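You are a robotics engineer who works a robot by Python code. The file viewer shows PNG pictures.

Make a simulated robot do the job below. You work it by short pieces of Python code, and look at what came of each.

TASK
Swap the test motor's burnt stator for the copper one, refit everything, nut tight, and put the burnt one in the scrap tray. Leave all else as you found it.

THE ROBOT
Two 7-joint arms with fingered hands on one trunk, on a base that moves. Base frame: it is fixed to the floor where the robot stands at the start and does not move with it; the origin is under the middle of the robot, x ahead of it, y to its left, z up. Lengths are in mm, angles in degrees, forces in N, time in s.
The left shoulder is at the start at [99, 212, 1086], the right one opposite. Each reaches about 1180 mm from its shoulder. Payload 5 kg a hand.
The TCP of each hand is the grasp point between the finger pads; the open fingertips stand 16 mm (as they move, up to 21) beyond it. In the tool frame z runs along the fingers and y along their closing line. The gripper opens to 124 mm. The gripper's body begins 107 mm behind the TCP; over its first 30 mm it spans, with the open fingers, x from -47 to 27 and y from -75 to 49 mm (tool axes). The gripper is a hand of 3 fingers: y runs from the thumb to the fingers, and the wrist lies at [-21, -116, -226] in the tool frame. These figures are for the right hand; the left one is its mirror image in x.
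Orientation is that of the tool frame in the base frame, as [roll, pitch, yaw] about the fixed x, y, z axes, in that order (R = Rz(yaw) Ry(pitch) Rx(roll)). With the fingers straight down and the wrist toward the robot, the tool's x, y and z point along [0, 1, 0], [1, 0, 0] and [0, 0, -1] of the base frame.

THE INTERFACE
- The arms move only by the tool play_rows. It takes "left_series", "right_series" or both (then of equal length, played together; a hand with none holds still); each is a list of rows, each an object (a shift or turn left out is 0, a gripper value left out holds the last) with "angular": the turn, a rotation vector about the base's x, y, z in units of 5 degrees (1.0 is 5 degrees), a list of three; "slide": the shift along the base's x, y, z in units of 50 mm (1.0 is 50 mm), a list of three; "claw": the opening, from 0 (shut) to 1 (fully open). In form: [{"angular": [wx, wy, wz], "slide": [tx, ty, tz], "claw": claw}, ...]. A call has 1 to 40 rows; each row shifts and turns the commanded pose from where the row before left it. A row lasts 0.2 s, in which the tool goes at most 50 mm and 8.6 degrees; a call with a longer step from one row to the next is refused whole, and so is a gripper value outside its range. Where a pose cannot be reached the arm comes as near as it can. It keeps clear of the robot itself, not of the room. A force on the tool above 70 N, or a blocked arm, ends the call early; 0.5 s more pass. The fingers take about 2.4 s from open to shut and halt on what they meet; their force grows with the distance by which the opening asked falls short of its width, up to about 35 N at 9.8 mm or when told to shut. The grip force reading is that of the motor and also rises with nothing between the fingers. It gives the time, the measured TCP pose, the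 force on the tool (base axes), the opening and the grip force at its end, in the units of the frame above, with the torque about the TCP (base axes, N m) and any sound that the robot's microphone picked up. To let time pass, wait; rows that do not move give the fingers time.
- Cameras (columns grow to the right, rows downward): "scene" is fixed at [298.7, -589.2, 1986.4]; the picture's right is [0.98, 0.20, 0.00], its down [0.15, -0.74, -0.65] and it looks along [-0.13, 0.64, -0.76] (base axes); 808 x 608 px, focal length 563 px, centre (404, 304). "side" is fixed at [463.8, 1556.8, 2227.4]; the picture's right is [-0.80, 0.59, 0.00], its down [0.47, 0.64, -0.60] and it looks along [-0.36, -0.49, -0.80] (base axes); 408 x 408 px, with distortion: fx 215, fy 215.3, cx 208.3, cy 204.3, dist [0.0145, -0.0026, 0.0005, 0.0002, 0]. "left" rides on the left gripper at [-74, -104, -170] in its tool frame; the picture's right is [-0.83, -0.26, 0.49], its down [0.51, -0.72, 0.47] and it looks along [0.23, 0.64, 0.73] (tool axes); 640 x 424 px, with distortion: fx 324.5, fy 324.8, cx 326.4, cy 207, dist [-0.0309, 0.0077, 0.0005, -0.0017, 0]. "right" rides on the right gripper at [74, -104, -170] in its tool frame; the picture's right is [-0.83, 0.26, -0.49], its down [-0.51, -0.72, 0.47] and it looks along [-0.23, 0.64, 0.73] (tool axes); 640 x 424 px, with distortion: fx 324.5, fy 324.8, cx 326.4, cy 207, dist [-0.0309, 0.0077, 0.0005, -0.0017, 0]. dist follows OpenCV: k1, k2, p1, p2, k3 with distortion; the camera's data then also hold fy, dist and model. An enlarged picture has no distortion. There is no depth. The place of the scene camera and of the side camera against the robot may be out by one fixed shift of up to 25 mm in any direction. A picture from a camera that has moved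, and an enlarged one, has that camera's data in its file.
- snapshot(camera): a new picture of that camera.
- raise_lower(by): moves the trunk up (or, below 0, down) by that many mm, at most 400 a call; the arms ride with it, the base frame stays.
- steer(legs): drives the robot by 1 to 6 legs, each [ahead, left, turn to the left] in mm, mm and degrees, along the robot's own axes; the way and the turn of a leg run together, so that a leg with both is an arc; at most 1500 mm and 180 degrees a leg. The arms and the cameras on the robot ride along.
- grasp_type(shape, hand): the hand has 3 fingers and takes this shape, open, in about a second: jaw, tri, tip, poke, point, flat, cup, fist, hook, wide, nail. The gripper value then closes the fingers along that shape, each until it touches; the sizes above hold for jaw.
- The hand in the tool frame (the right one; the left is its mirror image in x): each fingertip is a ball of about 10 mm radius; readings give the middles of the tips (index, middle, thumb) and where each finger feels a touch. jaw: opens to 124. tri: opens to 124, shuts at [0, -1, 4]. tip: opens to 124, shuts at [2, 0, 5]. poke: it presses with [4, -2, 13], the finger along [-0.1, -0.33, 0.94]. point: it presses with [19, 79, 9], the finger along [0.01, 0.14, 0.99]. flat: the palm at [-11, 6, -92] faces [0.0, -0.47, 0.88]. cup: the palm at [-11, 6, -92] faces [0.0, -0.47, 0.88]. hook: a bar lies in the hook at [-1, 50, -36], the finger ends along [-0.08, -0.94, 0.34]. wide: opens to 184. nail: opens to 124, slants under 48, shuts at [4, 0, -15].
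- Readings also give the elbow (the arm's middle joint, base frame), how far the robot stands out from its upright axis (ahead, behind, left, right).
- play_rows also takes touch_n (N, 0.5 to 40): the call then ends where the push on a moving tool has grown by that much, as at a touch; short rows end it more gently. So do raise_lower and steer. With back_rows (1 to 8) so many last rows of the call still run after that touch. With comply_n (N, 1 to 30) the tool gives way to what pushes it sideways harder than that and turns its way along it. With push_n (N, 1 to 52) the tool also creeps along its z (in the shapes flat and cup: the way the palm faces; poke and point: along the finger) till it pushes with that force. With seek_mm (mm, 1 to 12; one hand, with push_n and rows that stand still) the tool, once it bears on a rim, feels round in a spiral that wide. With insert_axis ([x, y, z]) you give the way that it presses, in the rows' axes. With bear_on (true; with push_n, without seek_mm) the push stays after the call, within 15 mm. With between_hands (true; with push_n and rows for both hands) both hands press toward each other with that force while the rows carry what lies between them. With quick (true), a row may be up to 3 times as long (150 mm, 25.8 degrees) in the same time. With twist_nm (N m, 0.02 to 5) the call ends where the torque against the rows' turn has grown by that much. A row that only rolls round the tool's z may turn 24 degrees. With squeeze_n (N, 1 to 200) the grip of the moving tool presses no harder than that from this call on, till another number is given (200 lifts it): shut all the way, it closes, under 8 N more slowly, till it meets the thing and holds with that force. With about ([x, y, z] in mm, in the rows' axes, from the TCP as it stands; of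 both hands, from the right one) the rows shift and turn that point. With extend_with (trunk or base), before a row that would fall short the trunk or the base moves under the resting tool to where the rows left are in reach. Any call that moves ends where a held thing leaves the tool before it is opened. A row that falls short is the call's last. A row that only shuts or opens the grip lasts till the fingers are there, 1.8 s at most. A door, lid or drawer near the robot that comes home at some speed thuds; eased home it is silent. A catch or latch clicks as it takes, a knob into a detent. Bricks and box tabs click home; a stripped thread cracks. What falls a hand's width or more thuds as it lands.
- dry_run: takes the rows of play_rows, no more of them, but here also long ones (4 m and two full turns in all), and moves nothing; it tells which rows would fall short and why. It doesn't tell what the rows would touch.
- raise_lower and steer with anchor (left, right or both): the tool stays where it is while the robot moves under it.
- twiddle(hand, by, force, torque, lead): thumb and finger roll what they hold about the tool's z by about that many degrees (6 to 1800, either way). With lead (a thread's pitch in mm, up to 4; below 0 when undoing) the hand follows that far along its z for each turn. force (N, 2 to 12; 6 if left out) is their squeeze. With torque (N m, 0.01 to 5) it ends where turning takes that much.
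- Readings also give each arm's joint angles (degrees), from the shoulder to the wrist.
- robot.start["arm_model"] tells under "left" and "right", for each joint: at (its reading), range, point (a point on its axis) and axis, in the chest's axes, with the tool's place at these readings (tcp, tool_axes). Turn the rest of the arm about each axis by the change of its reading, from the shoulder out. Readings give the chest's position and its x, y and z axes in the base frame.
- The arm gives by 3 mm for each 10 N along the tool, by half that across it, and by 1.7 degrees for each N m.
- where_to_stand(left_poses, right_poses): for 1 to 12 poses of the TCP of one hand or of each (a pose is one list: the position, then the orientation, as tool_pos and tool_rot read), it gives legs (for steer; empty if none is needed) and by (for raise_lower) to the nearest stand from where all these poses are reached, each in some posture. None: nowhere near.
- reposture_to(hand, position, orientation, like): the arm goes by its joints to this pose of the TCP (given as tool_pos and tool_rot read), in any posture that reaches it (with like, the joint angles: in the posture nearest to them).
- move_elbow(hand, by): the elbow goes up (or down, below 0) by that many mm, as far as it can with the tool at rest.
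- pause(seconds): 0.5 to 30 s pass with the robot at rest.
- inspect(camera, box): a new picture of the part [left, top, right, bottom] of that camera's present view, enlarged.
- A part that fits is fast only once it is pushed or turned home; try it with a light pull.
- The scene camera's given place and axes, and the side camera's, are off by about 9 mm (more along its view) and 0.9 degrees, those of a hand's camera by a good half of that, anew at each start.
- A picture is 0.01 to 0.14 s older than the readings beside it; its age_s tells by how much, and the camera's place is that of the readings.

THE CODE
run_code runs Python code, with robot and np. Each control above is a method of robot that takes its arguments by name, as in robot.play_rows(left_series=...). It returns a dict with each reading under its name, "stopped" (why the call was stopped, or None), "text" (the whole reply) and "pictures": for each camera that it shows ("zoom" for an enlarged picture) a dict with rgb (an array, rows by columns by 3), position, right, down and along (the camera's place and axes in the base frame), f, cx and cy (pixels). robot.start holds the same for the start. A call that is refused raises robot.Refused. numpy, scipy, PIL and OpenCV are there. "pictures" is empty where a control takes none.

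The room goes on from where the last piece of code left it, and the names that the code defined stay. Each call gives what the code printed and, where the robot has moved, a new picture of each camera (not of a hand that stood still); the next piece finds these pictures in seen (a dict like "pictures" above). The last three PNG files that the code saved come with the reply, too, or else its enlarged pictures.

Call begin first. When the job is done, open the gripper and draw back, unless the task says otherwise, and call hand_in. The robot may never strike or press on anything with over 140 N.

Request:
begin()

```text
The code runs in /workdir/runs/start0.
time_s: 0.0
left_tool_pos: [594.7, 282.6, 1038.7]
left_tool_rot: [180.0, 0.0, 90.0]
left_contact_force: [-0.1, -0.1, 0.4]
left_torque: [-0.01, -0.02, 0.0]
left_finger_gap: 123.5
left_grasp_force: 0.1
left_shape: jaw
left_fingertips: [[-8.5, 70.8, 4.1], [15.5, 71.6, 4.7], [0.9, -72.1, 1.8]]
left_joint angles: [92.0, 54.4, -18.6, 133.6, 66.8, -115.1, 50.1]
left_elbow: [354.5, 595.1, 954.5]
right_tool_pos: [662.9, -206.4, 1055.9]
right_tool_rot: [-179.9, 0.1, 89.9]
right_contact_force: [-0.4, 0.2, 0.2]
right_torque: [-0.02, 0.02, 0.01]
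right_finger_gap: 123.5
right_grasp_force: 0.1
right_shape: jaw
right_fingertips: [[8.9, 70.5, 4.0], [-15.8, 70.7, 6.1], [1.4, -73.0, 1.7]]
right_joint angles: [109.7, 49.8, -41.2, 125.2, -115.1, 109.5, -123.3]
right_elbow: [420.7, -563.2, 1018.7]
trunk travel left (down, up): [-275.0, 288.0]
robot x, y, heading: [2.5, 1.3, 0.1]
stands out: [758.0, 297.0, 690.0, 655.0]
chest position: [82.2, -0.1, 1097.4]
chest axes: [[0.8074, 0.0, -0.59], [0.0, 1.0, 0.0], [0.59, 0.0, 0.8074]]
at 0 s; pictures: scene, right, left, side
```

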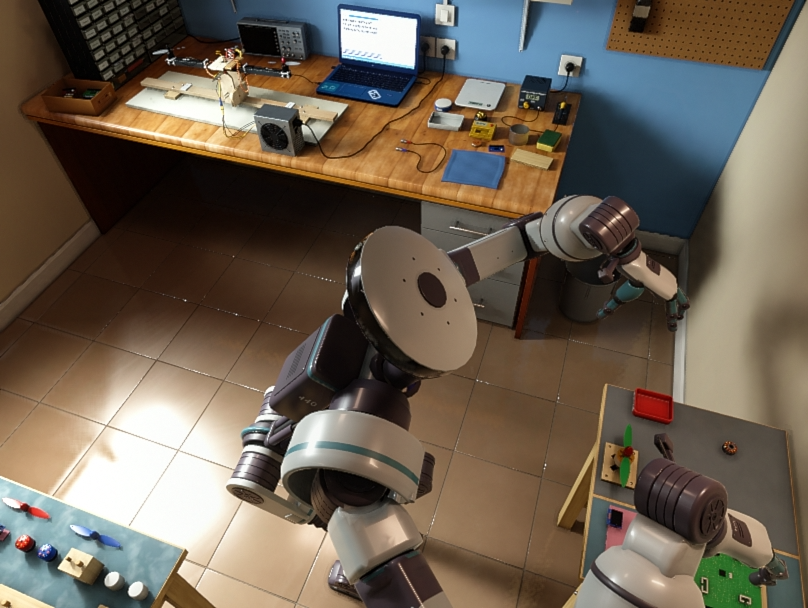

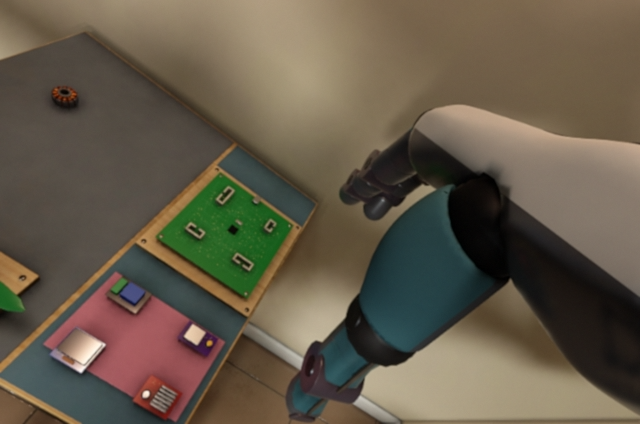

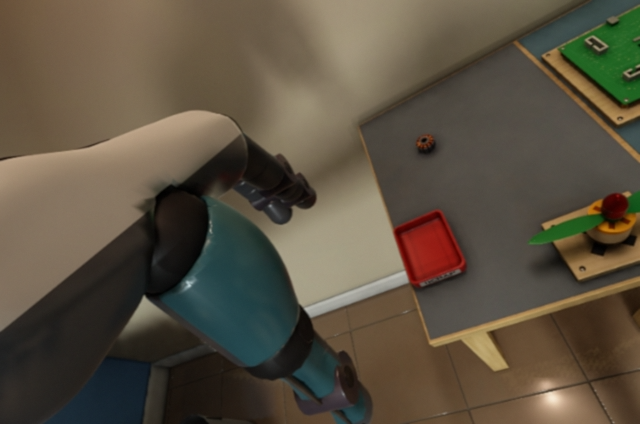

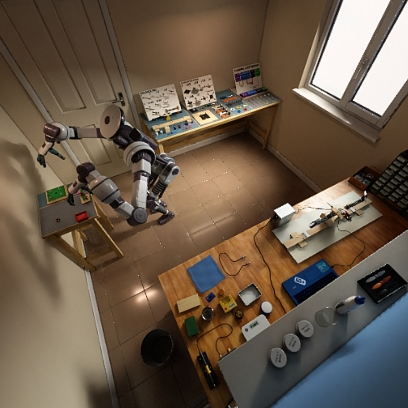

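```python
import json
print({k:(v if k not in('pictures','text') else None) for k,v in robot.start.items()})
from PIL import Image
def sv(p,name):
    Image.fromarray(np.asarray(p['rgb']).astype(np.uint8)).save(name)
for c,p in robot.start['pictures'].items():
    print(c,{k:v for k,v in p.items() if k!='rgb'})
r=robot.inspect(camera='scene',box=[580,370,780,520]); sv(r['pictures']['zoom'],'a.png')
r=robot.inspect(camera='left',box=[500,160,640,300]); sv(r['pictures']['zoom'],'b.png')
r=robot.inspect(camera='left',box=[370,110,500,300]); sv(r['pictures']['zoom'],'c.png')
print(r['text'])
```

```text
{'stopped': None, 'text': None, 'time_s': 0.0, 'left_tool_pos': [594.7, 282.6, 1038.7], 'left_tool_rot': [180.0, 0.0, 90.0], 'left_contact_force': [-0.1, -0.1, 0.4], 'left_torque': [-0.01, -0.02, 0.0], 'left_finger_gap': 123.5, 'left_grasp_force': 0.1, 'left_shape': 'jaw', 'left_fingertips': [[-8.5, 70.8, 4.1], [15.5, 71.6, 4.7], [0.9, -72.1, 1.8]], 'left_joint angles': [92.0, 54.4, -18.6, 133.6, 66.8, -115.1, 50.1], 'left_elbow': [354.5, 595.1, 954.5], 'right_tool_pos': [662.9, -206.4, 1055.9], 'right_tool_rot': [-179.9, 0.1, 89.9], 'right_contact_force': [-0.4, 0.2, 0.2], 'right_torque': [-0.02, 0.02, 0.01], 'right_finger_gap': 123.5, 'right_grasp_force': 0.1, 'right_shape': 'jaw', 'right_fingertips': [[8.9, 70.5, 4.0], [-15.8, 70.7, 6.1], [1.4, -73.0, 1.7]], 'right_joint angles': [109.7, 49.8, -41.2, 125.2, -115.1, 109.5, -123.3], 'right_elbow': [420.7, -563.2, 1018.7], 'trunk travel left (down, up)': [-275.0, 288.0], 'robot x, y, heading': [2.5, 1.3, 0.1], 'stands out': [758.0, 297.0, 690.0, 655.0], 'chest position': [82.2, -0.1, 1097.4], 'chest axes': [[0.8074, 0.0, -0.59], [0.0, 1.0, 0.0], [0.59, 0.0, 0.8074]], 'pictures': None, 'arm_model': {'left': {'at': [92.04, 54.41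, -18.59, 133.57, 66.83, -115.11, 50.15], 'range': [[-66.0, 170.0], [-23.0, 147.0], [-147.0, 147.0], [2.0, 144.0], [-164.0, 164.0], [-115.0, 115.0], [-172.0, 172.0]], 'point': [[20.0, 127.9, 0.0], [20.0, 211.7, 0.0], [103.5, 328.4, 3.0], [306.3, 594.1, 44.3], [293.4, 512.5, 164.4], [222.1, 303.8, 368.2], [274.7, 303.8, 352.2]], 'axis': [[0.0, -1.0, 0.0], [-0.0356, 0.0, 0.9994], [-0.5816, -0.8132, -0.0207], [0.7817, -0.5516, -0.2911], [0.2377, 0.6949, -0.6787], [-0.2226, -0.6411, -0.7345], [-0.957, -0.0001, 0.2901]], 'slides': [False, False, False, False, False, False, False], 'tcp': [448.6, 282.5, 254.4], 'tool_axes': [[-0.0002, 1.0, -0.0004], [0.8076, 0.0004, 0.5897], [0.5897, -0.0002, -0.8076]]}, 'right': {'at': [109.65, 49.84, -41.18, 125.22, -115.07, 109.5, -123.33], 'range': [[-66.0, 170.0], [-23.0, 147.0], [-147.0, 147.0], [2.0, 144.0], [-164.0, 164.0], [-115.0, 115.0], [-172.0, 172.0]], 'point': [[20.0, -128.0, 0.0], [20.0, -211.7, 0.0], [107.2, -321.4, 31.1], [318.5, -562.1, 135.3], [316.9, -464.4, 243.5], [265.9, -227.9, 421.3], [318.5, -227.9, 405.4]], 'axis': [[0.0, -1.0, 0.0], [0.3363, 0.0, -0.9418], [0.6074, -0.7642, 0.2169], [-0.7631, -0.4854, 0.4267], [-0.1699, 0.7877, 0.5922], [-0.2415, 0.5493, -0.8], [0.9573, -0.0001, -0.289]], 'slides': [False, False, False, False, False, False, False], 'tcp': [492.5, -206.5, 307.7], 'tool_axes': [[0.0, 1.0, -0.0003], [0.807, 0.0002, 0.5906], [0.5906, -0.0002, -0.807]]}}}
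scene {'position': array([ 298.7, -589.2, 1986.4]), 'right': array([0.9793, 0.2022, 0.    ]), 'down': array([ 0.1529, -0.7408, -0.6541]), 'along': array([-0.1323,  0.6406, -0.7564]), 'f': 562.9, 'cx': 404.0, 'cy': 304.0, 'age_s': 0.066}
right {'position': array([ 558.3, -133.8, 1225.4]), 'right': array([ 0.2623, -0.8296,  0.493 ]), 'down': array([-0.7211, -0.5079, -0.4712]), 'along': array([ 0.6412, -0.2319, -0.7314]), 'f': 324.5, 'cx': 326.4, 'cy': 207.0, 'fy': 324.8, 'dist': array([-0.0309,  0.0077,  0.0005, -0.0017,  0.    ]), 'model': 'radial', 'age_s': 0.098}
left {'position': array([ 490.6,  208.1, 1208.9]), 'right': array([-0.2598, -0.8318, -0.4903]), 'down': array([-0.7236,  0.504 , -0.4715]), 'along': array([ 0.6394,  0.2324, -0.7329]), 'f': 324.5, 'cx': 326.4, 'cy': 207.0, 'fy': 324.8, 'dist': array([-0.0309,  0.0077,  0.0005, -0.0017,  0.    ]), 'model': 'radial', 'age_s': 0.096}
side {'position': array([ 463.8, 1556.8, 2227.4]), 'right': array([-0.8038,  0.5949,  0.    ]), 'down': array([ 0.4739,  0.6404, -0.6044]), 'along': array([-0.3596, -0.4859, -0.7967]), 'f': 215.0, 'cx': 208.3, 'cy': 204.3, 'fy': 215.3, 'dist': array([ 0.0145, -0.0026,  0.0005,  0.0002,  0.    ]), 'model': 'radial', 'age_s': 0.074}
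2.20 times; it has an f, cx and cy of its own
at 0 s; pictures: a.png, b.png, c.png
```

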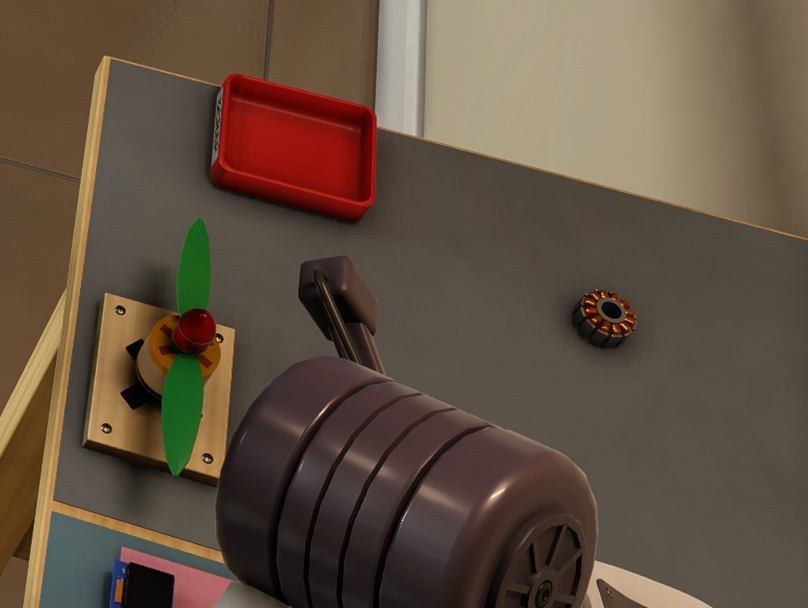

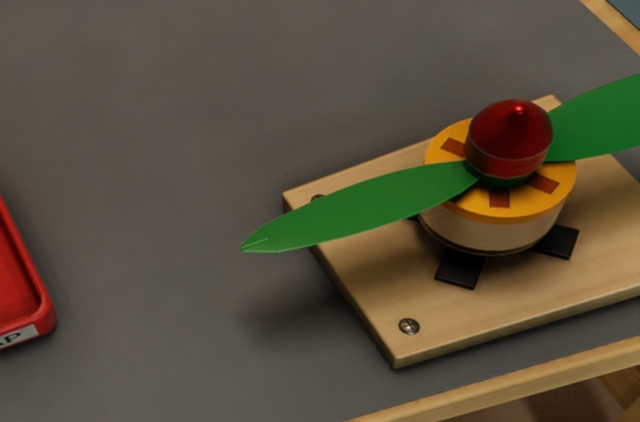

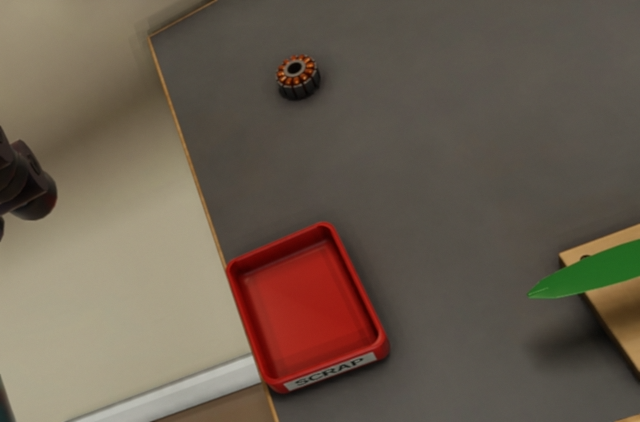

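```python
import cv2
from scipy.spatial.transform import Rotation as Rot
np.set_printoptions(precision=2,suppress=True,linewidth=160)
def ray(p,u,v):
    fx=p['f'];fy=p.get('fy',fx)
    if 'dist' in p and p['dist'] is not None:
        K=np.array([[fx,0,p['cx']],[0,fy,p['cy']],[0,0,1.]])
        x,y=cv2.undistortPoints(np.array([[[u,v]]],float),K,np.array(p['dist'],float))[0,0]
    else: x,y=(u-p['cx'])/fx,(v-p['cy'])/fy
    d=np.array(p['right'])*x+np.array(p['down'])*y+np.array(p['along'])
    return np.array(p['position'],float),d/np.linalg.norm(d)
def proj(p,X):
    d=np.array(X,float)-p['position']
    c=np.array([d@p['right'],d@p['down'],d@p['along']])
    fx=p['f'];fy=p.get('fy',fx)
    K=np.array([[fx,0,p['cx']],[0,fy,p['cy']],[0,0,1.]])
    return cv2.projectPoints(c[None],np.zeros(3),np.zeros(3),K,np.array(p.get('dist',np.zeros(5)),float))[0][0,0]
def tri(obs):
    A=np.zeros((3,3));b=np.zeros(3);rs=[ray(*o) for o in obs]
    for o,d in rs:
        M=np.eye(3)-np.outer(d,d);A+=M;b+=M@o
    X=np.linalg.solve(A,b)
    return X,np.array([np.linalg.norm(np.cross(X-o,d)) for o,d in rs])
def onz(p,u,v,z):
    o,d=ray(p,u,v);return o+d*(z-o[2])/d[2]
S=robot.start['pictures']
print('stator',tri([(S['left'],425.5,140),(S['right'],65,92),(S['scene'],731,446.5)]))
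print('stator LR',tri([(S['left'],425.5,140),(S['right'],65,92)]))
zs=robot.inspect(camera='scene',box=[580,370,780,520])['pictures']['zoom']
zl=robot.inspect(camera='left',box=[500,160,640,300])['pictures']['zoom']
print('nut tip',tri([(zs,203,316),(zl,518,103)]))
print('prop tip',tri([(zs,200,218),(zl,241,249)]))
print('screw',tri([(zs,121,310),(zl,409,326)]))
print('corner',tri([(S['left'],360,124),(S['right'],86,31)]))
print('corner',tri([(S['left'],430,345),(S['scene'],606,384)]))
r=robot.inspect(camera='right',box=[0,20,330,424]); sv(r['pictures']['zoom'],'a.png')
r=robot.inspect(camera='side',box=[20,110,190,280]); sv(r['pictures']['zoom'],'b.png')
r=robot.inspect(camera='side',box=[130,50,290,160]); sv(r['pictures']['zoom'],'c.png')
```

```text
stator (array([887.1 , 146.28, 787.62]), array([14.27, 17.19, 26.32]))
stator LR (array([858.51, 142.07, 802.49]), array([0.63, 0.63]))
nut tip (array([637.24,  46.57, 874.69]), array([21.9, 21.9]))
prop tip (array([648.86, 127.79, 838.93]), array([23.47, 23.47]))
screw (array([614.61,  89.38, 795.71]), array([24.96, 24.96]))
corner (array([998.83, 218.64, 785.67]), array([0.7, 0.7]))
corner (array([615.41, 277.96, 773.28]), array([26.48, 26.48]))
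at 0 s; pictures: a.png, b.png, c.png
```

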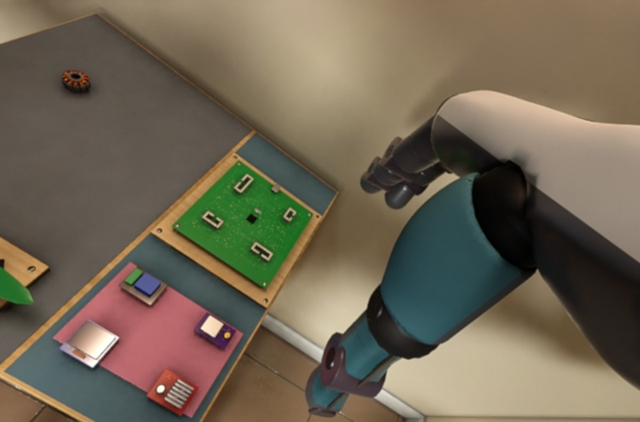

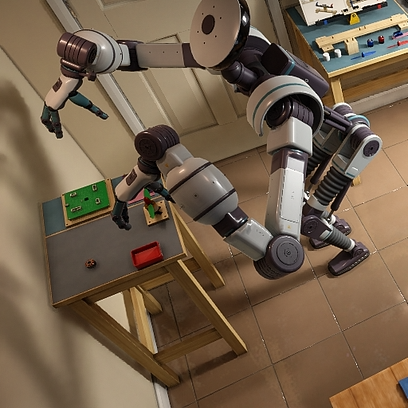

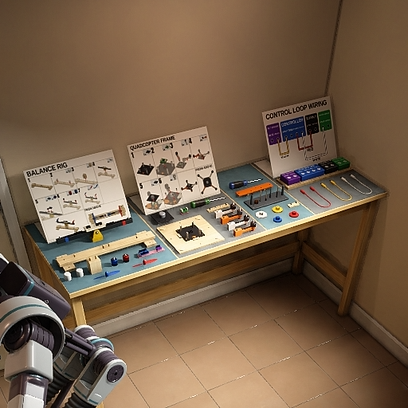

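```python
for n,(u,v,z) in dict(screw=(409,326,797),nut=(518,103,870),tip=(241,249,845)).items(): print(n,onz(zl,u,v,z))
last=dict(robot.start)
def upd(r):
    global last
    last.update({k:v for k,v in r.items() if k not in('pictures',)})
    return r
def Rm(e): return Rot.from_euler('xyz',e,degrees=True)
def pose(h): return np.array(last[h+'_tool_pos'],float),Rm(last[h+'_tool_rot'])
def show(r,hs=('left','right')):
    print('t',r.get('time_s'),'stopped',r.get('stopped'))
    for h in hs:
        print(' ',h,'pos',r[h+'_tool_pos'],'rot',r[h+'_tool_rot'],'F',r[h+'_contact_force'],'T',r[h+'_torque'],'gap',r[h+'_finger_gap'],'gf',r[h+'_grasp_force'])
def mkrows(h,pos=None,R=None,claw=None,step=40,astep=7,n=None):
    p0,R0=pose(h)
    d=np.zeros(3) if pos is None else np.array(pos,float)-p0
    w=np.zeros(3) if R is None else (R*R0.inv()).as_rotvec(degrees=True)
    if n is None: n=int(max(1,np.ceil(np.linalg.norm(d)/step),np.ceil(np.linalg.norm(w)/astep)))
    row={'slide':list(d/n/50),'angular':list(w/n/5)}
    if claw is not None: row['claw']=claw
    return [dict(row) for _ in range(n)]
def go(h,pos=None,R=None,claw=None,step=40,astep=7,n=None,quiet=False,**kw):
    rows=mkrows(h,pos,R,claw,step,astep,n)
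    r=upd(robot.play_rows(**{h+'_series':rows},**kw))
    if not quiet: show(r,[h])
    return r
def rel(h,d,n=1,w=(0,0,0),claw=None,quiet=False,**kw):
    row={'slide':list(np.array(d,float)/n/50),'angular':list(np.array(w,float)/n/5)}
    if claw is not None: row['claw']=claw
    r=upd(robot.play_rows(**{h+'_series':[dict(row) for _ in range(n)]},**kw))
    if not quiet: show(r,[h])
    return r
def dry(h,pos=None,R=None):
    return robot.dry_run(**{h+'_series':mkrows(h,pos,R)})['text']
def snap(c): return robot.snapshot(camera=c)['pictures'][c]
def zoomat(c,X,half,name=None):
    p=snap(c);u,v=proj(p,X)
    H,W=p['rgb'].shape[:2]
    hw=half*W/H
    box=[int(max(0,u-hw)),int(max(0,v-half)),int(min(W,u+hw)),int(min(H,v+half))]
    z=robot.inspect(camera=c,box=box)['pictures']['zoom']
    if name: sv(z,name)
    return z
def Rdown(yaw=0): return Rot.from_euler('z',yaw,degrees=True)*Rm([180,0,90])
print(dry('right',[590,-110,1030],Rdown()))
print(dry('left',[590,170,1030],Rdown()))
```

```text
screw [588.69  92.84 797.  ]
nut [615.65  46.91 870.  ]
tip [621.75 129.89 845.  ]
every row is in reach
right fingertips at the last pose, as now bent (base frame): [[660.0, -101.0, 1026.0], [660.0, -126.0, 1025.0], [517.0, -110.0, 1028.0]]
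every row is in reach
left fingertips at the last pose, as now bent (base frame): [[661.0, 161.0, 1026.0], [661.0, 186.0, 1025.0], [518.0, 170.0, 1028.0]]
at 0 s; pictures: scene, side
```

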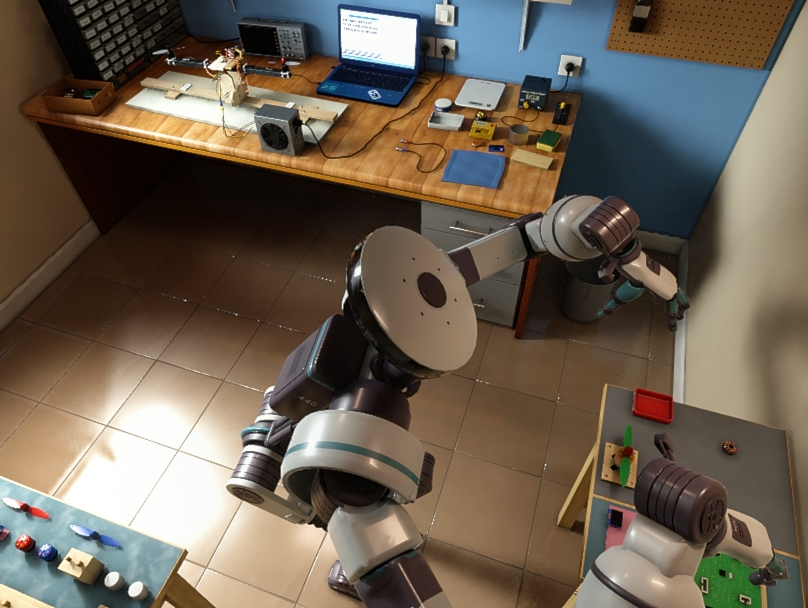

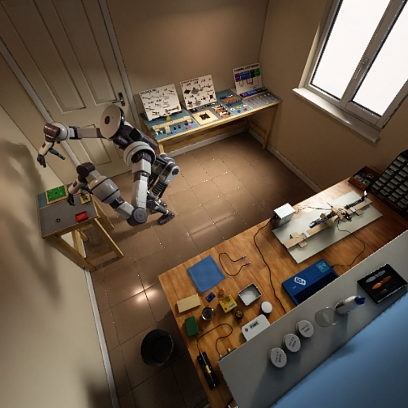

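```python
go('right',[560,-110,960],Rdown())
go('left',[560,220,960],Rdown())
M=np.array([616,47,840.])
v1r=zoomat('right',M,60,'a.png'); v1l=zoomat('left',M,60,'b.png')
f1r=snap('right');f1l=snap('left')
print(last['left_joint angles'],last['right_joint angles'])
```

```text
t 1.6 stopped None
  right pos [558.7, -110.7, 957.8] rot [180.0, 0.1, 89.8] F [0.5, 0.1, 0.3] T [-0.02, 0.01, 0.03] gap 123.9 gf 0.1
t 2.6 stopped None
  left pos [562.1, 219.7, 962.1] rot [180.0, -0.1, 90.1] F [0.7, 0.3, 1.0] T [0.0, -0.02, 0.0] gap 123.7 gf 0.0
[96.5, 61.0, -38.6, 142.9, 64.3, -104.0, 64.9] [119.1, 50.1, -65.8, 142.4, -115.8, 103.7, -96.8]
at 3 s; pictures: scene, right, left, side, a.png, b.png
```

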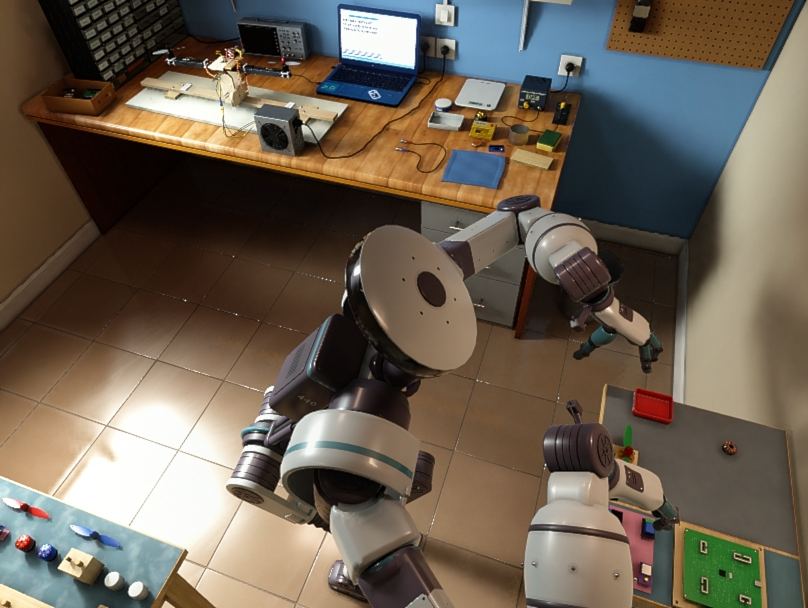

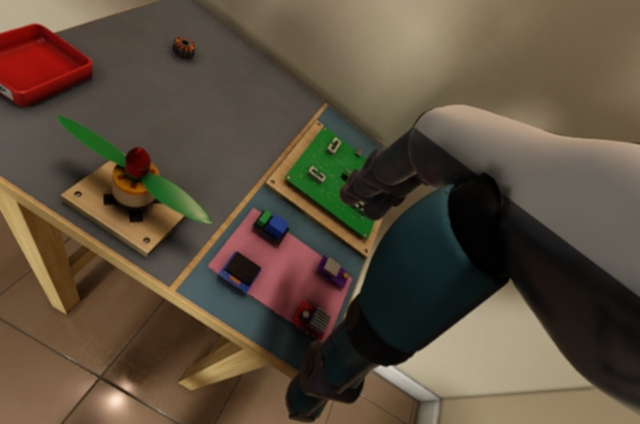

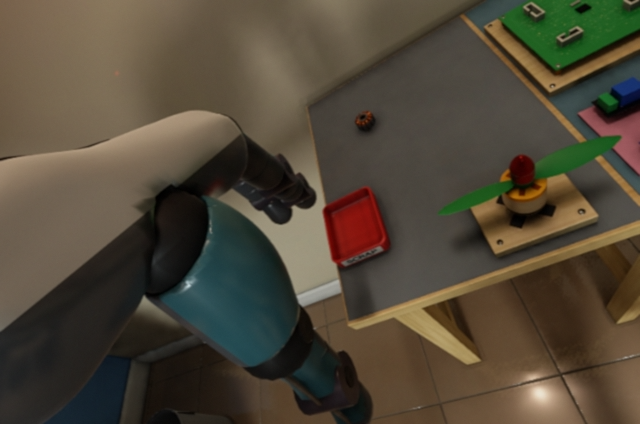

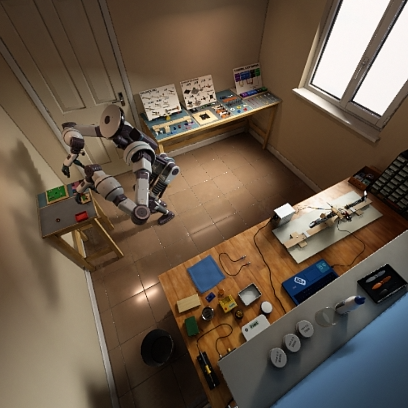

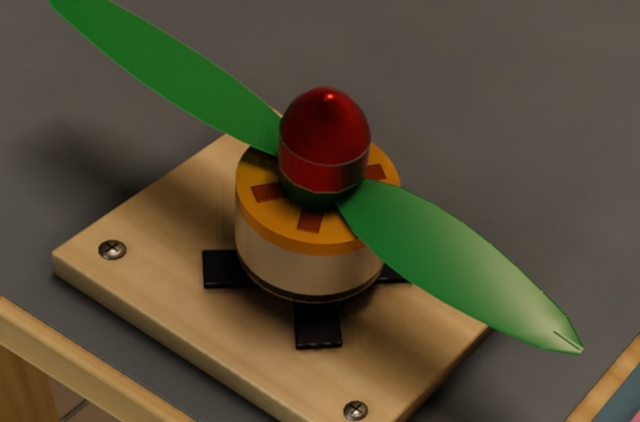

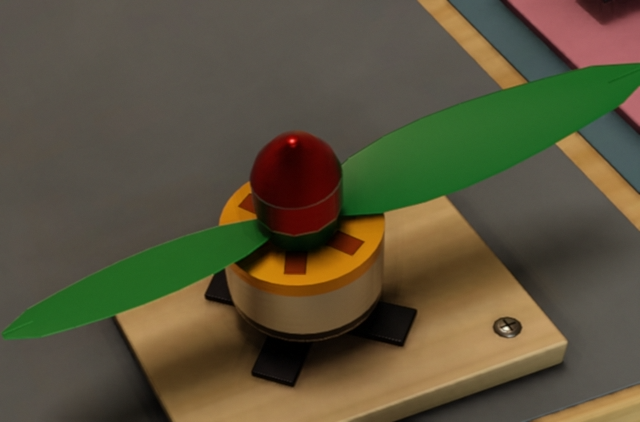

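```python
print('screw R',tri([(v1r,355.5,410),(v1l,507,327)]))
print('screw L',tri([(v1r,112,249),(zl,409,326)]))
print('nut tip',tri([(v1r,329,93),(v1l,294,138)]))
print('prop tip L',tri([(f1r,58,117),(v1l,2,336)]))
print('prop tip R',tri([(v1r,583,351),(f1l,620,137)]))
print('stator',tri([(f1r,184,43),(f1l,365,117)]))
print('foot',tri([(v1r,296,348),(v1l,405,346)]))
print('foot',tri([(v1r,204,288),(v1l,294,386)]))
v1r2=zoomat('right',[616,47,830],36,'a.png'); v1l2=zoomat('left',[616,47,830],36,'b.png')
sl=zoomat('left',[858,142,795],36,'c.png')
```

```text
screw R (array([586.15,  18.3 , 797.4 ]), array([3.34, 3.34]))
screw L (array([592.46,  92.38, 801.21]), array([4.82, 4.82]))
nut tip (array([617.32,  52.13, 882.7 ]), array([2.96, 2.96]))
prop tip L (array([629.68, 132.08, 845.14]), array([2.23, 2.23]))
prop tip R (array([607.99, -26.62, 848.58]), array([3.49, 3.49]))
stator (array([863.4 , 142.08, 805.01]), array([1.33, 1.33]))
foot (array([593.7 ,  40.64, 798.56]), array([3.43, 3.43]))
foot (array([598.07,  69.42, 796.94]), array([3.07, 3.07]))
at 3 s; pictures: a.png, b.png, c.png
```

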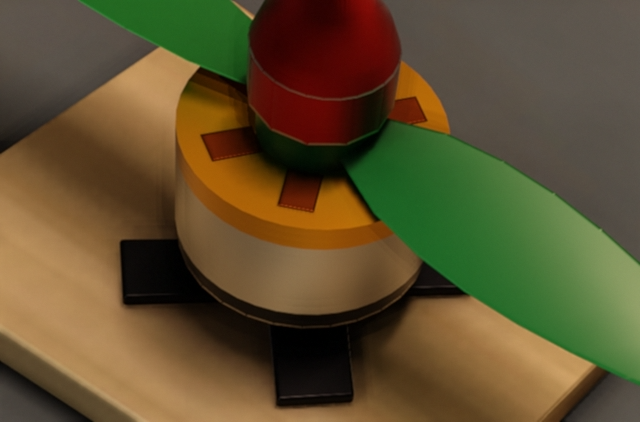

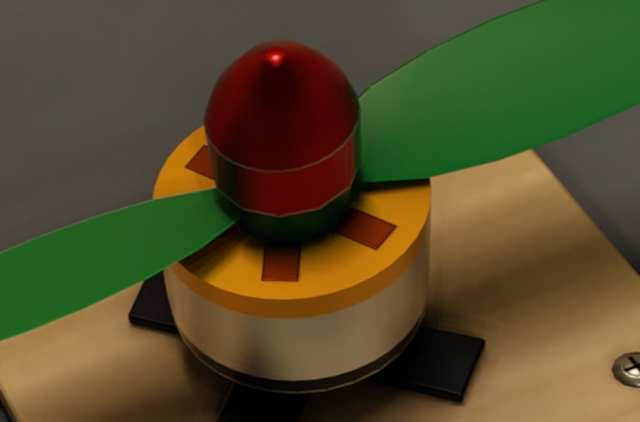

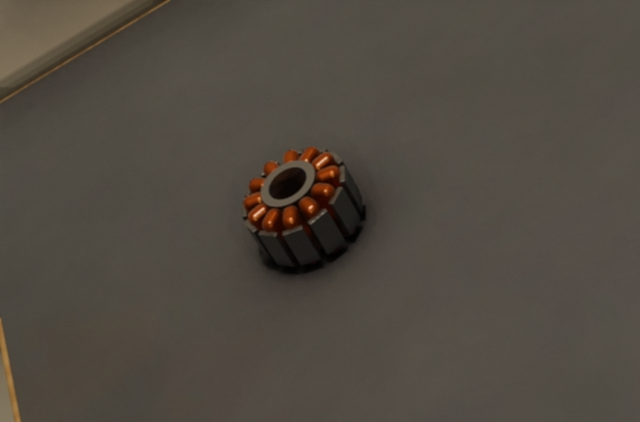

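```python
from scipy import ndimage as ndi
def blob(z,Xpred,rad_mm=3.5):
    im=cv2.GaussianBlur(np.asarray(z['rgb']).astype(np.float32),(0,0),1.2)
    u,v=proj(z,Xpred)
    s=z['f']/np.linalg.norm(np.array(Xpred)-z['position'])
    sat=(im[...,0]-im[...,2])/(im.sum(2)+10)
    val=im.sum(2)
    H,W=val.shape
    bs=cv2.medianBlur((np.clip(sat,0,.5)*500).astype(np.uint8),int(rad_mm*s*2.2)//2*2+1 if rad_mm*s*2.2<250 else 251).astype(float)/500
    k=min(251,int(rad_mm*s*4)//2*2+1)
    bv=cv2.medianBlur((val/3).astype(np.uint8),k).astype(float)*3
    bs=cv2.medianBlur((np.clip(sat,0,.5)*500).astype(np.uint8),k).astype(float)/500
    m=(val<0.68*bv)|((sat<0.55*bs)&(bs>0.1))
    m=ndi.binary_fill_holes(ndi.binary_closing(m,iterations=3))
    m=ndi.binary_opening(m,iterations=3)
    lab,n=ndi.label(m);best=None
    for i in range(1,n+1):
        ys,xs=np.nonzero(lab==i);a=len(xs)/(np.pi*(rad_mm*s)**2)
        if not .3<a<1.6: continue
        d=np.hypot(xs.mean()-u,ys.mean()-v)/s
        if d<12 and (best is None or d<best[0]): best=(d,xs.mean(),ys.mean(),a)
    return best
def sheet(ims,name,cols=4,w=240):
    out=[cv2.resize(np.asarray(i).astype(np.uint8),(w,int(w*i.shape[0]/i.shape[1])),interpolation=cv2.INTER_AREA) for i in ims]
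    h=max(o.shape[0] for o in out);rows=(len(out)+cols-1)//cols
    S_=np.zeros((rows*h,cols*w,3),np.uint8)
    for i,o in enumerate(out): S_[i//cols*h:i//cols*h+o.shape[0],i%cols*w:i%cols*w+w]=o
    Image.fromarray(S_).save(name)
print(onz(f1r,319,124,797),onz(f1r,364,254,797),onz(f1r,272,182,797),onz(f1l,553,86,797),onz(f1l,492,26,797))
ims=[]
for c in('left','right'):
  for X in ([586,18,797],[590,92,799]):
    z=zoomat(c,X,24);b=blob(z,X);print(c,X,b)
    im=np.array(z['rgb']).astype(np.uint8).copy()
    if b: cv2.drawMarker(im,(int(b[1]),int(b[2])),(255,0,0),0,30,2)
    ims.append(im)
sheet(ims,'a.png',2,320)
for X in ([617,52,860],[617,52,815],[617,52,960],[863,142,800],[690,250,830],[730,60,800]):
    print(X,robot.dry_run(right_series=mkrows('right',X,Rdown()))['text'].split('\n')[0])
```

```text
[895.1  -82.39 797.  ] [ 710.92 -217.86  797.  ] [735.94 -60.95 797.  ] [728.95 -59.85 797.  ] [884.55 -81.62 797.  ]
left [586, 18, 797] (np.float64(4.378693685735992), np.float64(341.1149723936343), np.float64(240.17343293277037), np.float64(1.5653917142857372))
left [590, 92, 799] (np.float64(3.6928197379302707), np.float64(295.44969199178644), np.float64(211.63737166324435), np.float64(1.1072764663931403))
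right [586, 18, 797] (np.float64(4.160921734931312), np.float64(344.02954375467465), np.float64(185.93530291697832), np.float64(1.1353087175462055))
right [590, 92, 799] (np.float64(10.65154946864472), np.float64(382.65459514861635), np.float64(159.34335497096004), np.float64(1.415363092001009))
[617, 52, 860] every row is in reach
[617, 52, 815] every row is in reach
[617, 52, 960] every row is in reach
[863, 142, 800] every row is in reach
[690, 250, 830] right hand would fall short: row 9, 10, 11 (row 9: the arm would meet the other arm; short by 11.0 mm and 0.0 degrees; the last pose is in reach with the trunk moved by -100.0 mm; with extend_with the robot looks for a place from which the rows are in reach)
[730, 60, 800] every row is in reach
at 3 s; pictures: scene, side, a.png
```

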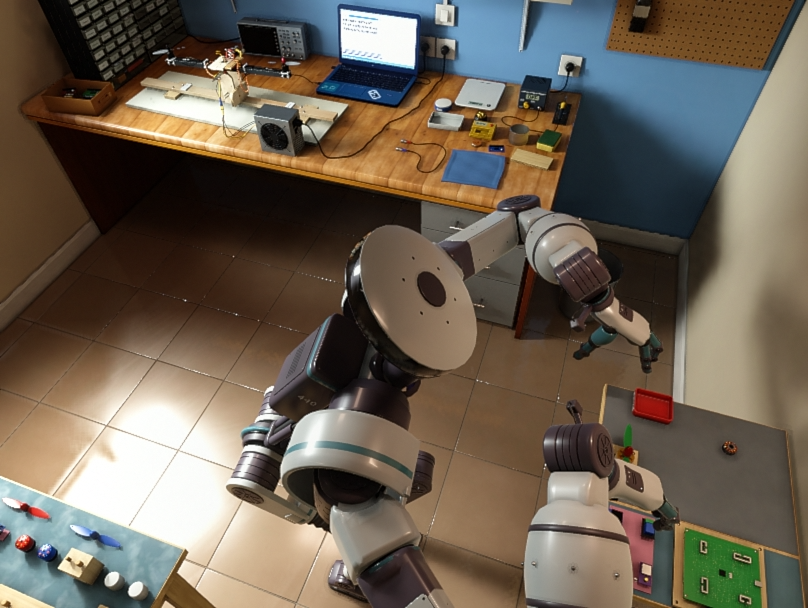

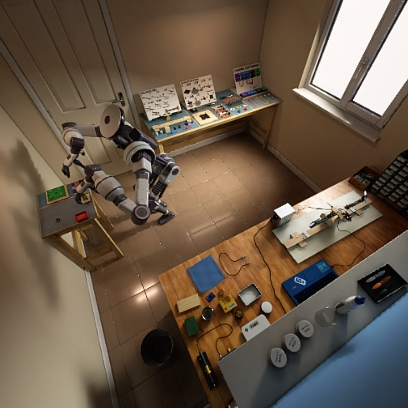

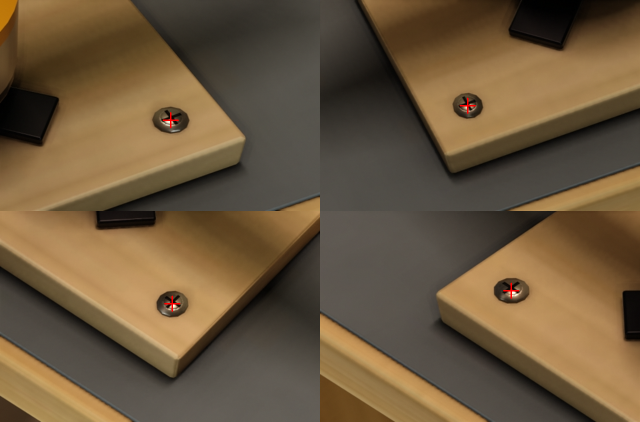

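```python
FE={0:[587,17,797],1:[592,92,798],2:[732,-60,797],3:[890,-82,797],4:[650,10,797],5:[656,85,797]}
OBS=[]
def collect(c):
    p=snap(c);tp,tR=pose(c);ims=[]
    for k,X in FE.items():
        if (np.array(X)-p['position'])@p['along']<50: continue
        u,v=proj(p,X)
        if not(30<u<610 and 26<v<398): continue
        z=robot.inspect(camera=c,box=[int(u-45),int(v-30),int(u+45),int(v+30)] if 45<u<595 and 30<v<394 else [int(u-30),int(v-24),int(u+30),int(v+24)])['pictures']['zoom']
        b=blob(z,X,3.7)
        if b:
            o,d=ray(z,b[1],b[2])
            im=np.array(z['rgb']).astype(np.uint8).copy();cv2.drawMarker(im,(int(b[1]),int(b[2])),(255,0,0),0,40,3)
            cv2.putText(im,f'{len(OBS)}:{k}',(10,70),0,2.2,(255,255,255),5);ims.append(im)
            OBS.append(dict(c=c,k=k,o=o,d=d,tp=tp,tR=tR))
    return ims
ims=collect('left')+collect('right')
go('left',[560,400,1000],Rdown())
def Rt(yaw,tx=0,ty=0): return Rdown(yaw)*Rot.from_euler('xy',[tx,ty],degrees=True)
P=[([620,-40,940],Rt(0)),([600,-20,940],Rt(30)),([640,-30,950],Rt(60)),([680,0,950],Rt(80,-10,0)),([620,20,950],Rt(40,15,15)),([580,-40,940],Rt(10,-20,-10)),([580,20,940],Rt(-25,0,0)),([540,-20,930],Rt(0,-25,15))]
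for p,R in P:
    t=dry('right',p,R)
    if not t.startswith('every'): print('skip',p,t.split('\n')[0]);continue
    go('right',p,R); upd(robot.pause(seconds=.5)); ims+=collect('right')
sheet(ims,'a.png',7,150)
print(len(OBS))
```

```text
t 4.1 stopped None
  left pos [559.9, 400.4, 996.7] rot [-179.9, 0.0, 89.9] F [1.1, 1.0, -0.3] T [0.04, -0.01, 0.02] gap 123.7 gf 0.0
t 5.3 stopped None
  right pos [619.0, -40.5, 937.8] rot [180.0, 0.3, 90.0] F [-0.2, -0.3, -0.4] T [-0.03, 0.0, 0.0] gap 123.9 gf 0.2
t 7.2 stopped None
  right pos [600.6, -19.9, 942.9] rot [179.9, 0.1, 120.4] F [-0.1, 0.2, -1.2] T [0.0, 0.0, -0.01] gap 123.9 gf 0.1
t 9.1 stopped None
  right pos [639.3, -28.4, 952.4] rot [179.7, 0.1, 150.4] F [0.0, -1.9, 0.6] T [-0.01, 0.01, 0.01] gap 123.9 gf 0.1
skip [680, 0, 950] right hand would fall short: row 2, 3, 4 (row 2: joint 7 at its end (1 is at the shoulder); short by 13.0 mm and 6.0 degrees; another posture of the arm reaches the last pose; with extend_with the robot looks for a place from which the rows are in reach)
t 10.9 stopped None
  right pos [620.7, 17.5, 945.6] rot [-164.7, -14.9, 129.7] F [-1.2, 1.0, -0.4] T [-0.01, -0.01, 0.02] gap 123.9 gf 0.0
skip [580, -40, 940] right hand would fall short: row 8 (row 8: joint 4 at its end (1 is at the shoulder); short by 11.0 mm and 7.0 degrees; the last pose is in reach with the trunk moved by 150.0 mm; with extend_with the robot looks for a place from which the rows are in reach)
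t 14.0 stopped None
  right pos [579.4, 20.3, 942.0] rot [179.7, -0.6, 65.3] F [0.6, -0.6, 0.2] T [0.0, 0.03, 0.01] gap 123.9 gf 0.0
skip [540, -20, 930] right hand would fall short: row 4, 5, 6 (row 4: joint 4 at its end (1 is at the shoulder); short by 10.0 mm and 5.0 degrees; the last pose is in reach with the trunk moved by 200.0 mm; with extend_with the robot looks for a place from which the rows are in reach)
25
at 14 s; pictures: scene, right, left, side, a.png
```

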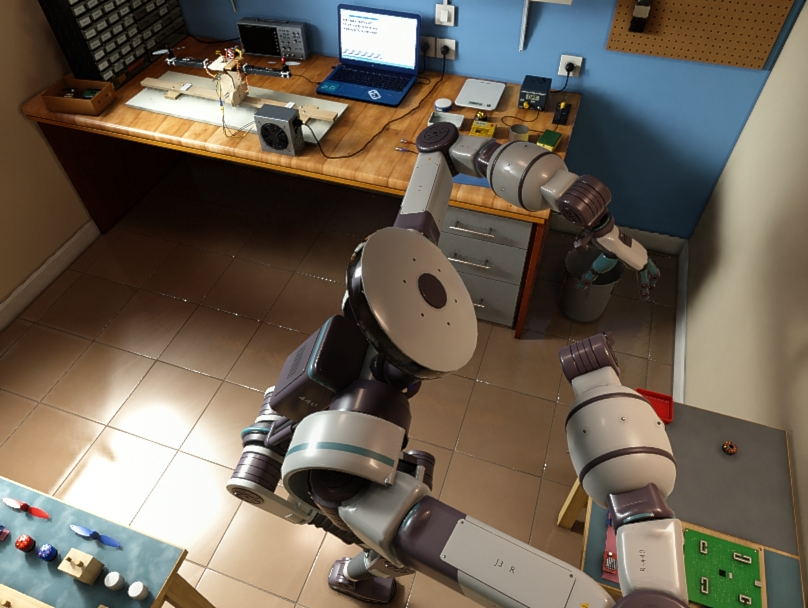

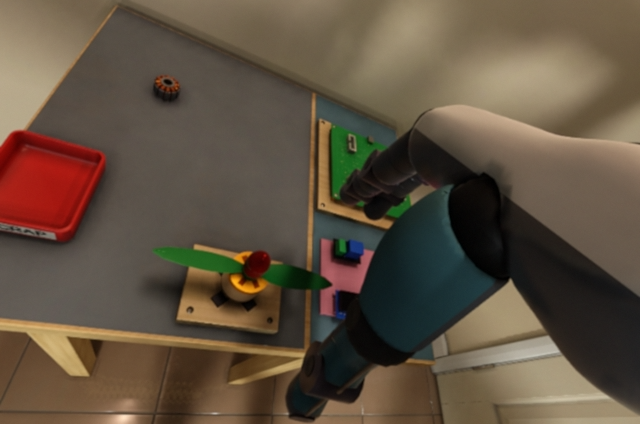

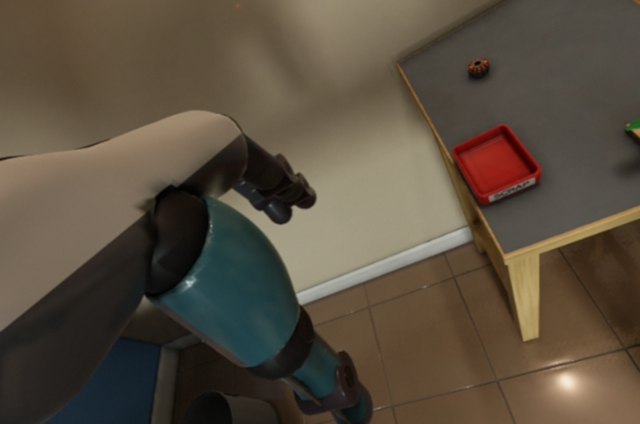

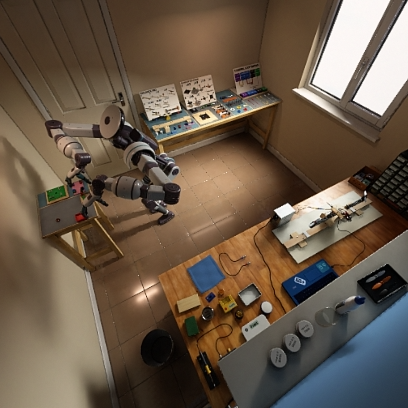

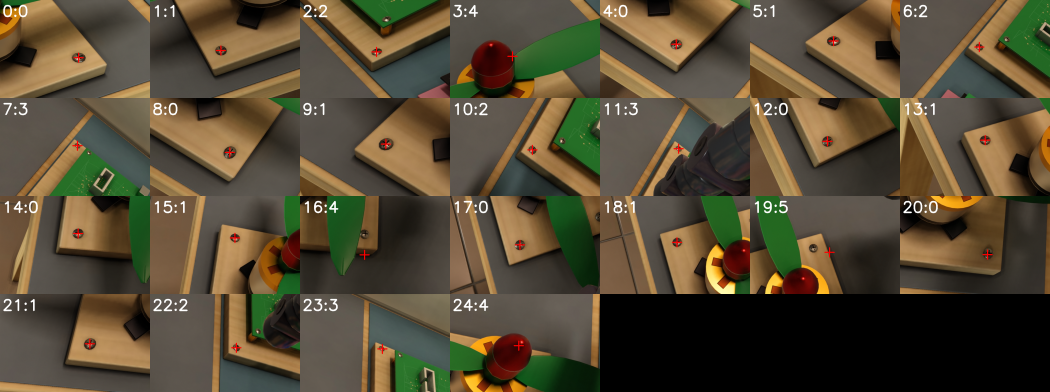

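```python
OBS=[o for o in OBS if o['k']<4]
del FE[4],FE[5]
r=upd(robot.raise_lower(by=130));show(r);print(r['chest position'],r['robot x, y, heading'])
ims=[]
P=[([580,-40,940],Rt(10,-20,-10)),([540,-20,930],Rt(0,-25,15)),([640,40,940],Rt(0,15,0)),([640,90,940],Rt(-50,0,10)),([700,60,940],Rt(-10,10,-15)),([600,-250,1000],Rt(0))]
for p,R in P:
    t=dry('right',p,R)
    if not t.startswith('every'): print('skip',p,t.split('\n')[0]);continue
    go('right',p,R); upd(robot.pause(seconds=.5)); ims+=collect('right')
sheet(ims,'a.png',7,150)
print(len(OBS))
```

```text
t 16.6 stopped None
  left pos [560.2, 399.9, 1127.7] rot [-179.9, 0.2, 90.0] F [-0.5, -0.7, 0.9] T [0.0, -0.03, 0.01] gap 123.7 gf 0.0
  right pos [579.2, 21.3, 1072.6] rot [179.8, -0.5, 65.2] F [0.2, 0.1, -0.2] T [0.01, 0.03, 0.0] gap 123.9 gf 0.1
[62.0, 1.0, 1217.2] [2.5, 1.3, 0.1]
t 18.5 stopped None
  right pos [581.4, -42.5, 939.9] rot [159.9, 10.1, 99.9] F [0.3, 0.5, 0.6] T [-0.02, -0.02, 0.03] gap 124.0 gf 0.0
skip [540, -20, 930] right hand would fall short: row 1, 2, 3, 4 (row 1: joint 4 at its end (1 is at the shoulder); short by 3.0 mm and 1.0 degrees; the last pose is in reach with the trunk moved by 50.0 mm; with extend_with the robot looks for a place from which the rows are in reach)
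t 20.9 stopped None
  right pos [638.3, 43.4, 938.9] rot [-164.8, 0.2, 89.9] F [-0.5, 0.8, -0.6] T [-0.02, -0.04, 0.01] gap 124.0 gf 0.1
t 23.4 stopped None
  right pos [639.3, 89.3, 941.5] rot [179.7, -10.3, 40.3] F [0.3, 0.0, 0.8] T [-0.04, 0.0, 0.0] gap 124.0 gf 0.0
t 25.8 stopped None
  right pos [701.4, 60.0, 940.5] rot [-169.6, 15.3, 79.8] F [0.1, 0.5, 0.4] T [0.0, 0.01, -0.01] gap 124.0 gf 0.1
t 29.2 stopped None
  right pos [599.9, -254.5, 1001.2] rot [179.6, 0.1, 90.1] F [-0.9, -0.6, 0.9] T [0.01, 0.01, 0.01] gap 124.0 gf 0.0
28
at 30 s; pictures: scene, right, left, side, a.png
```

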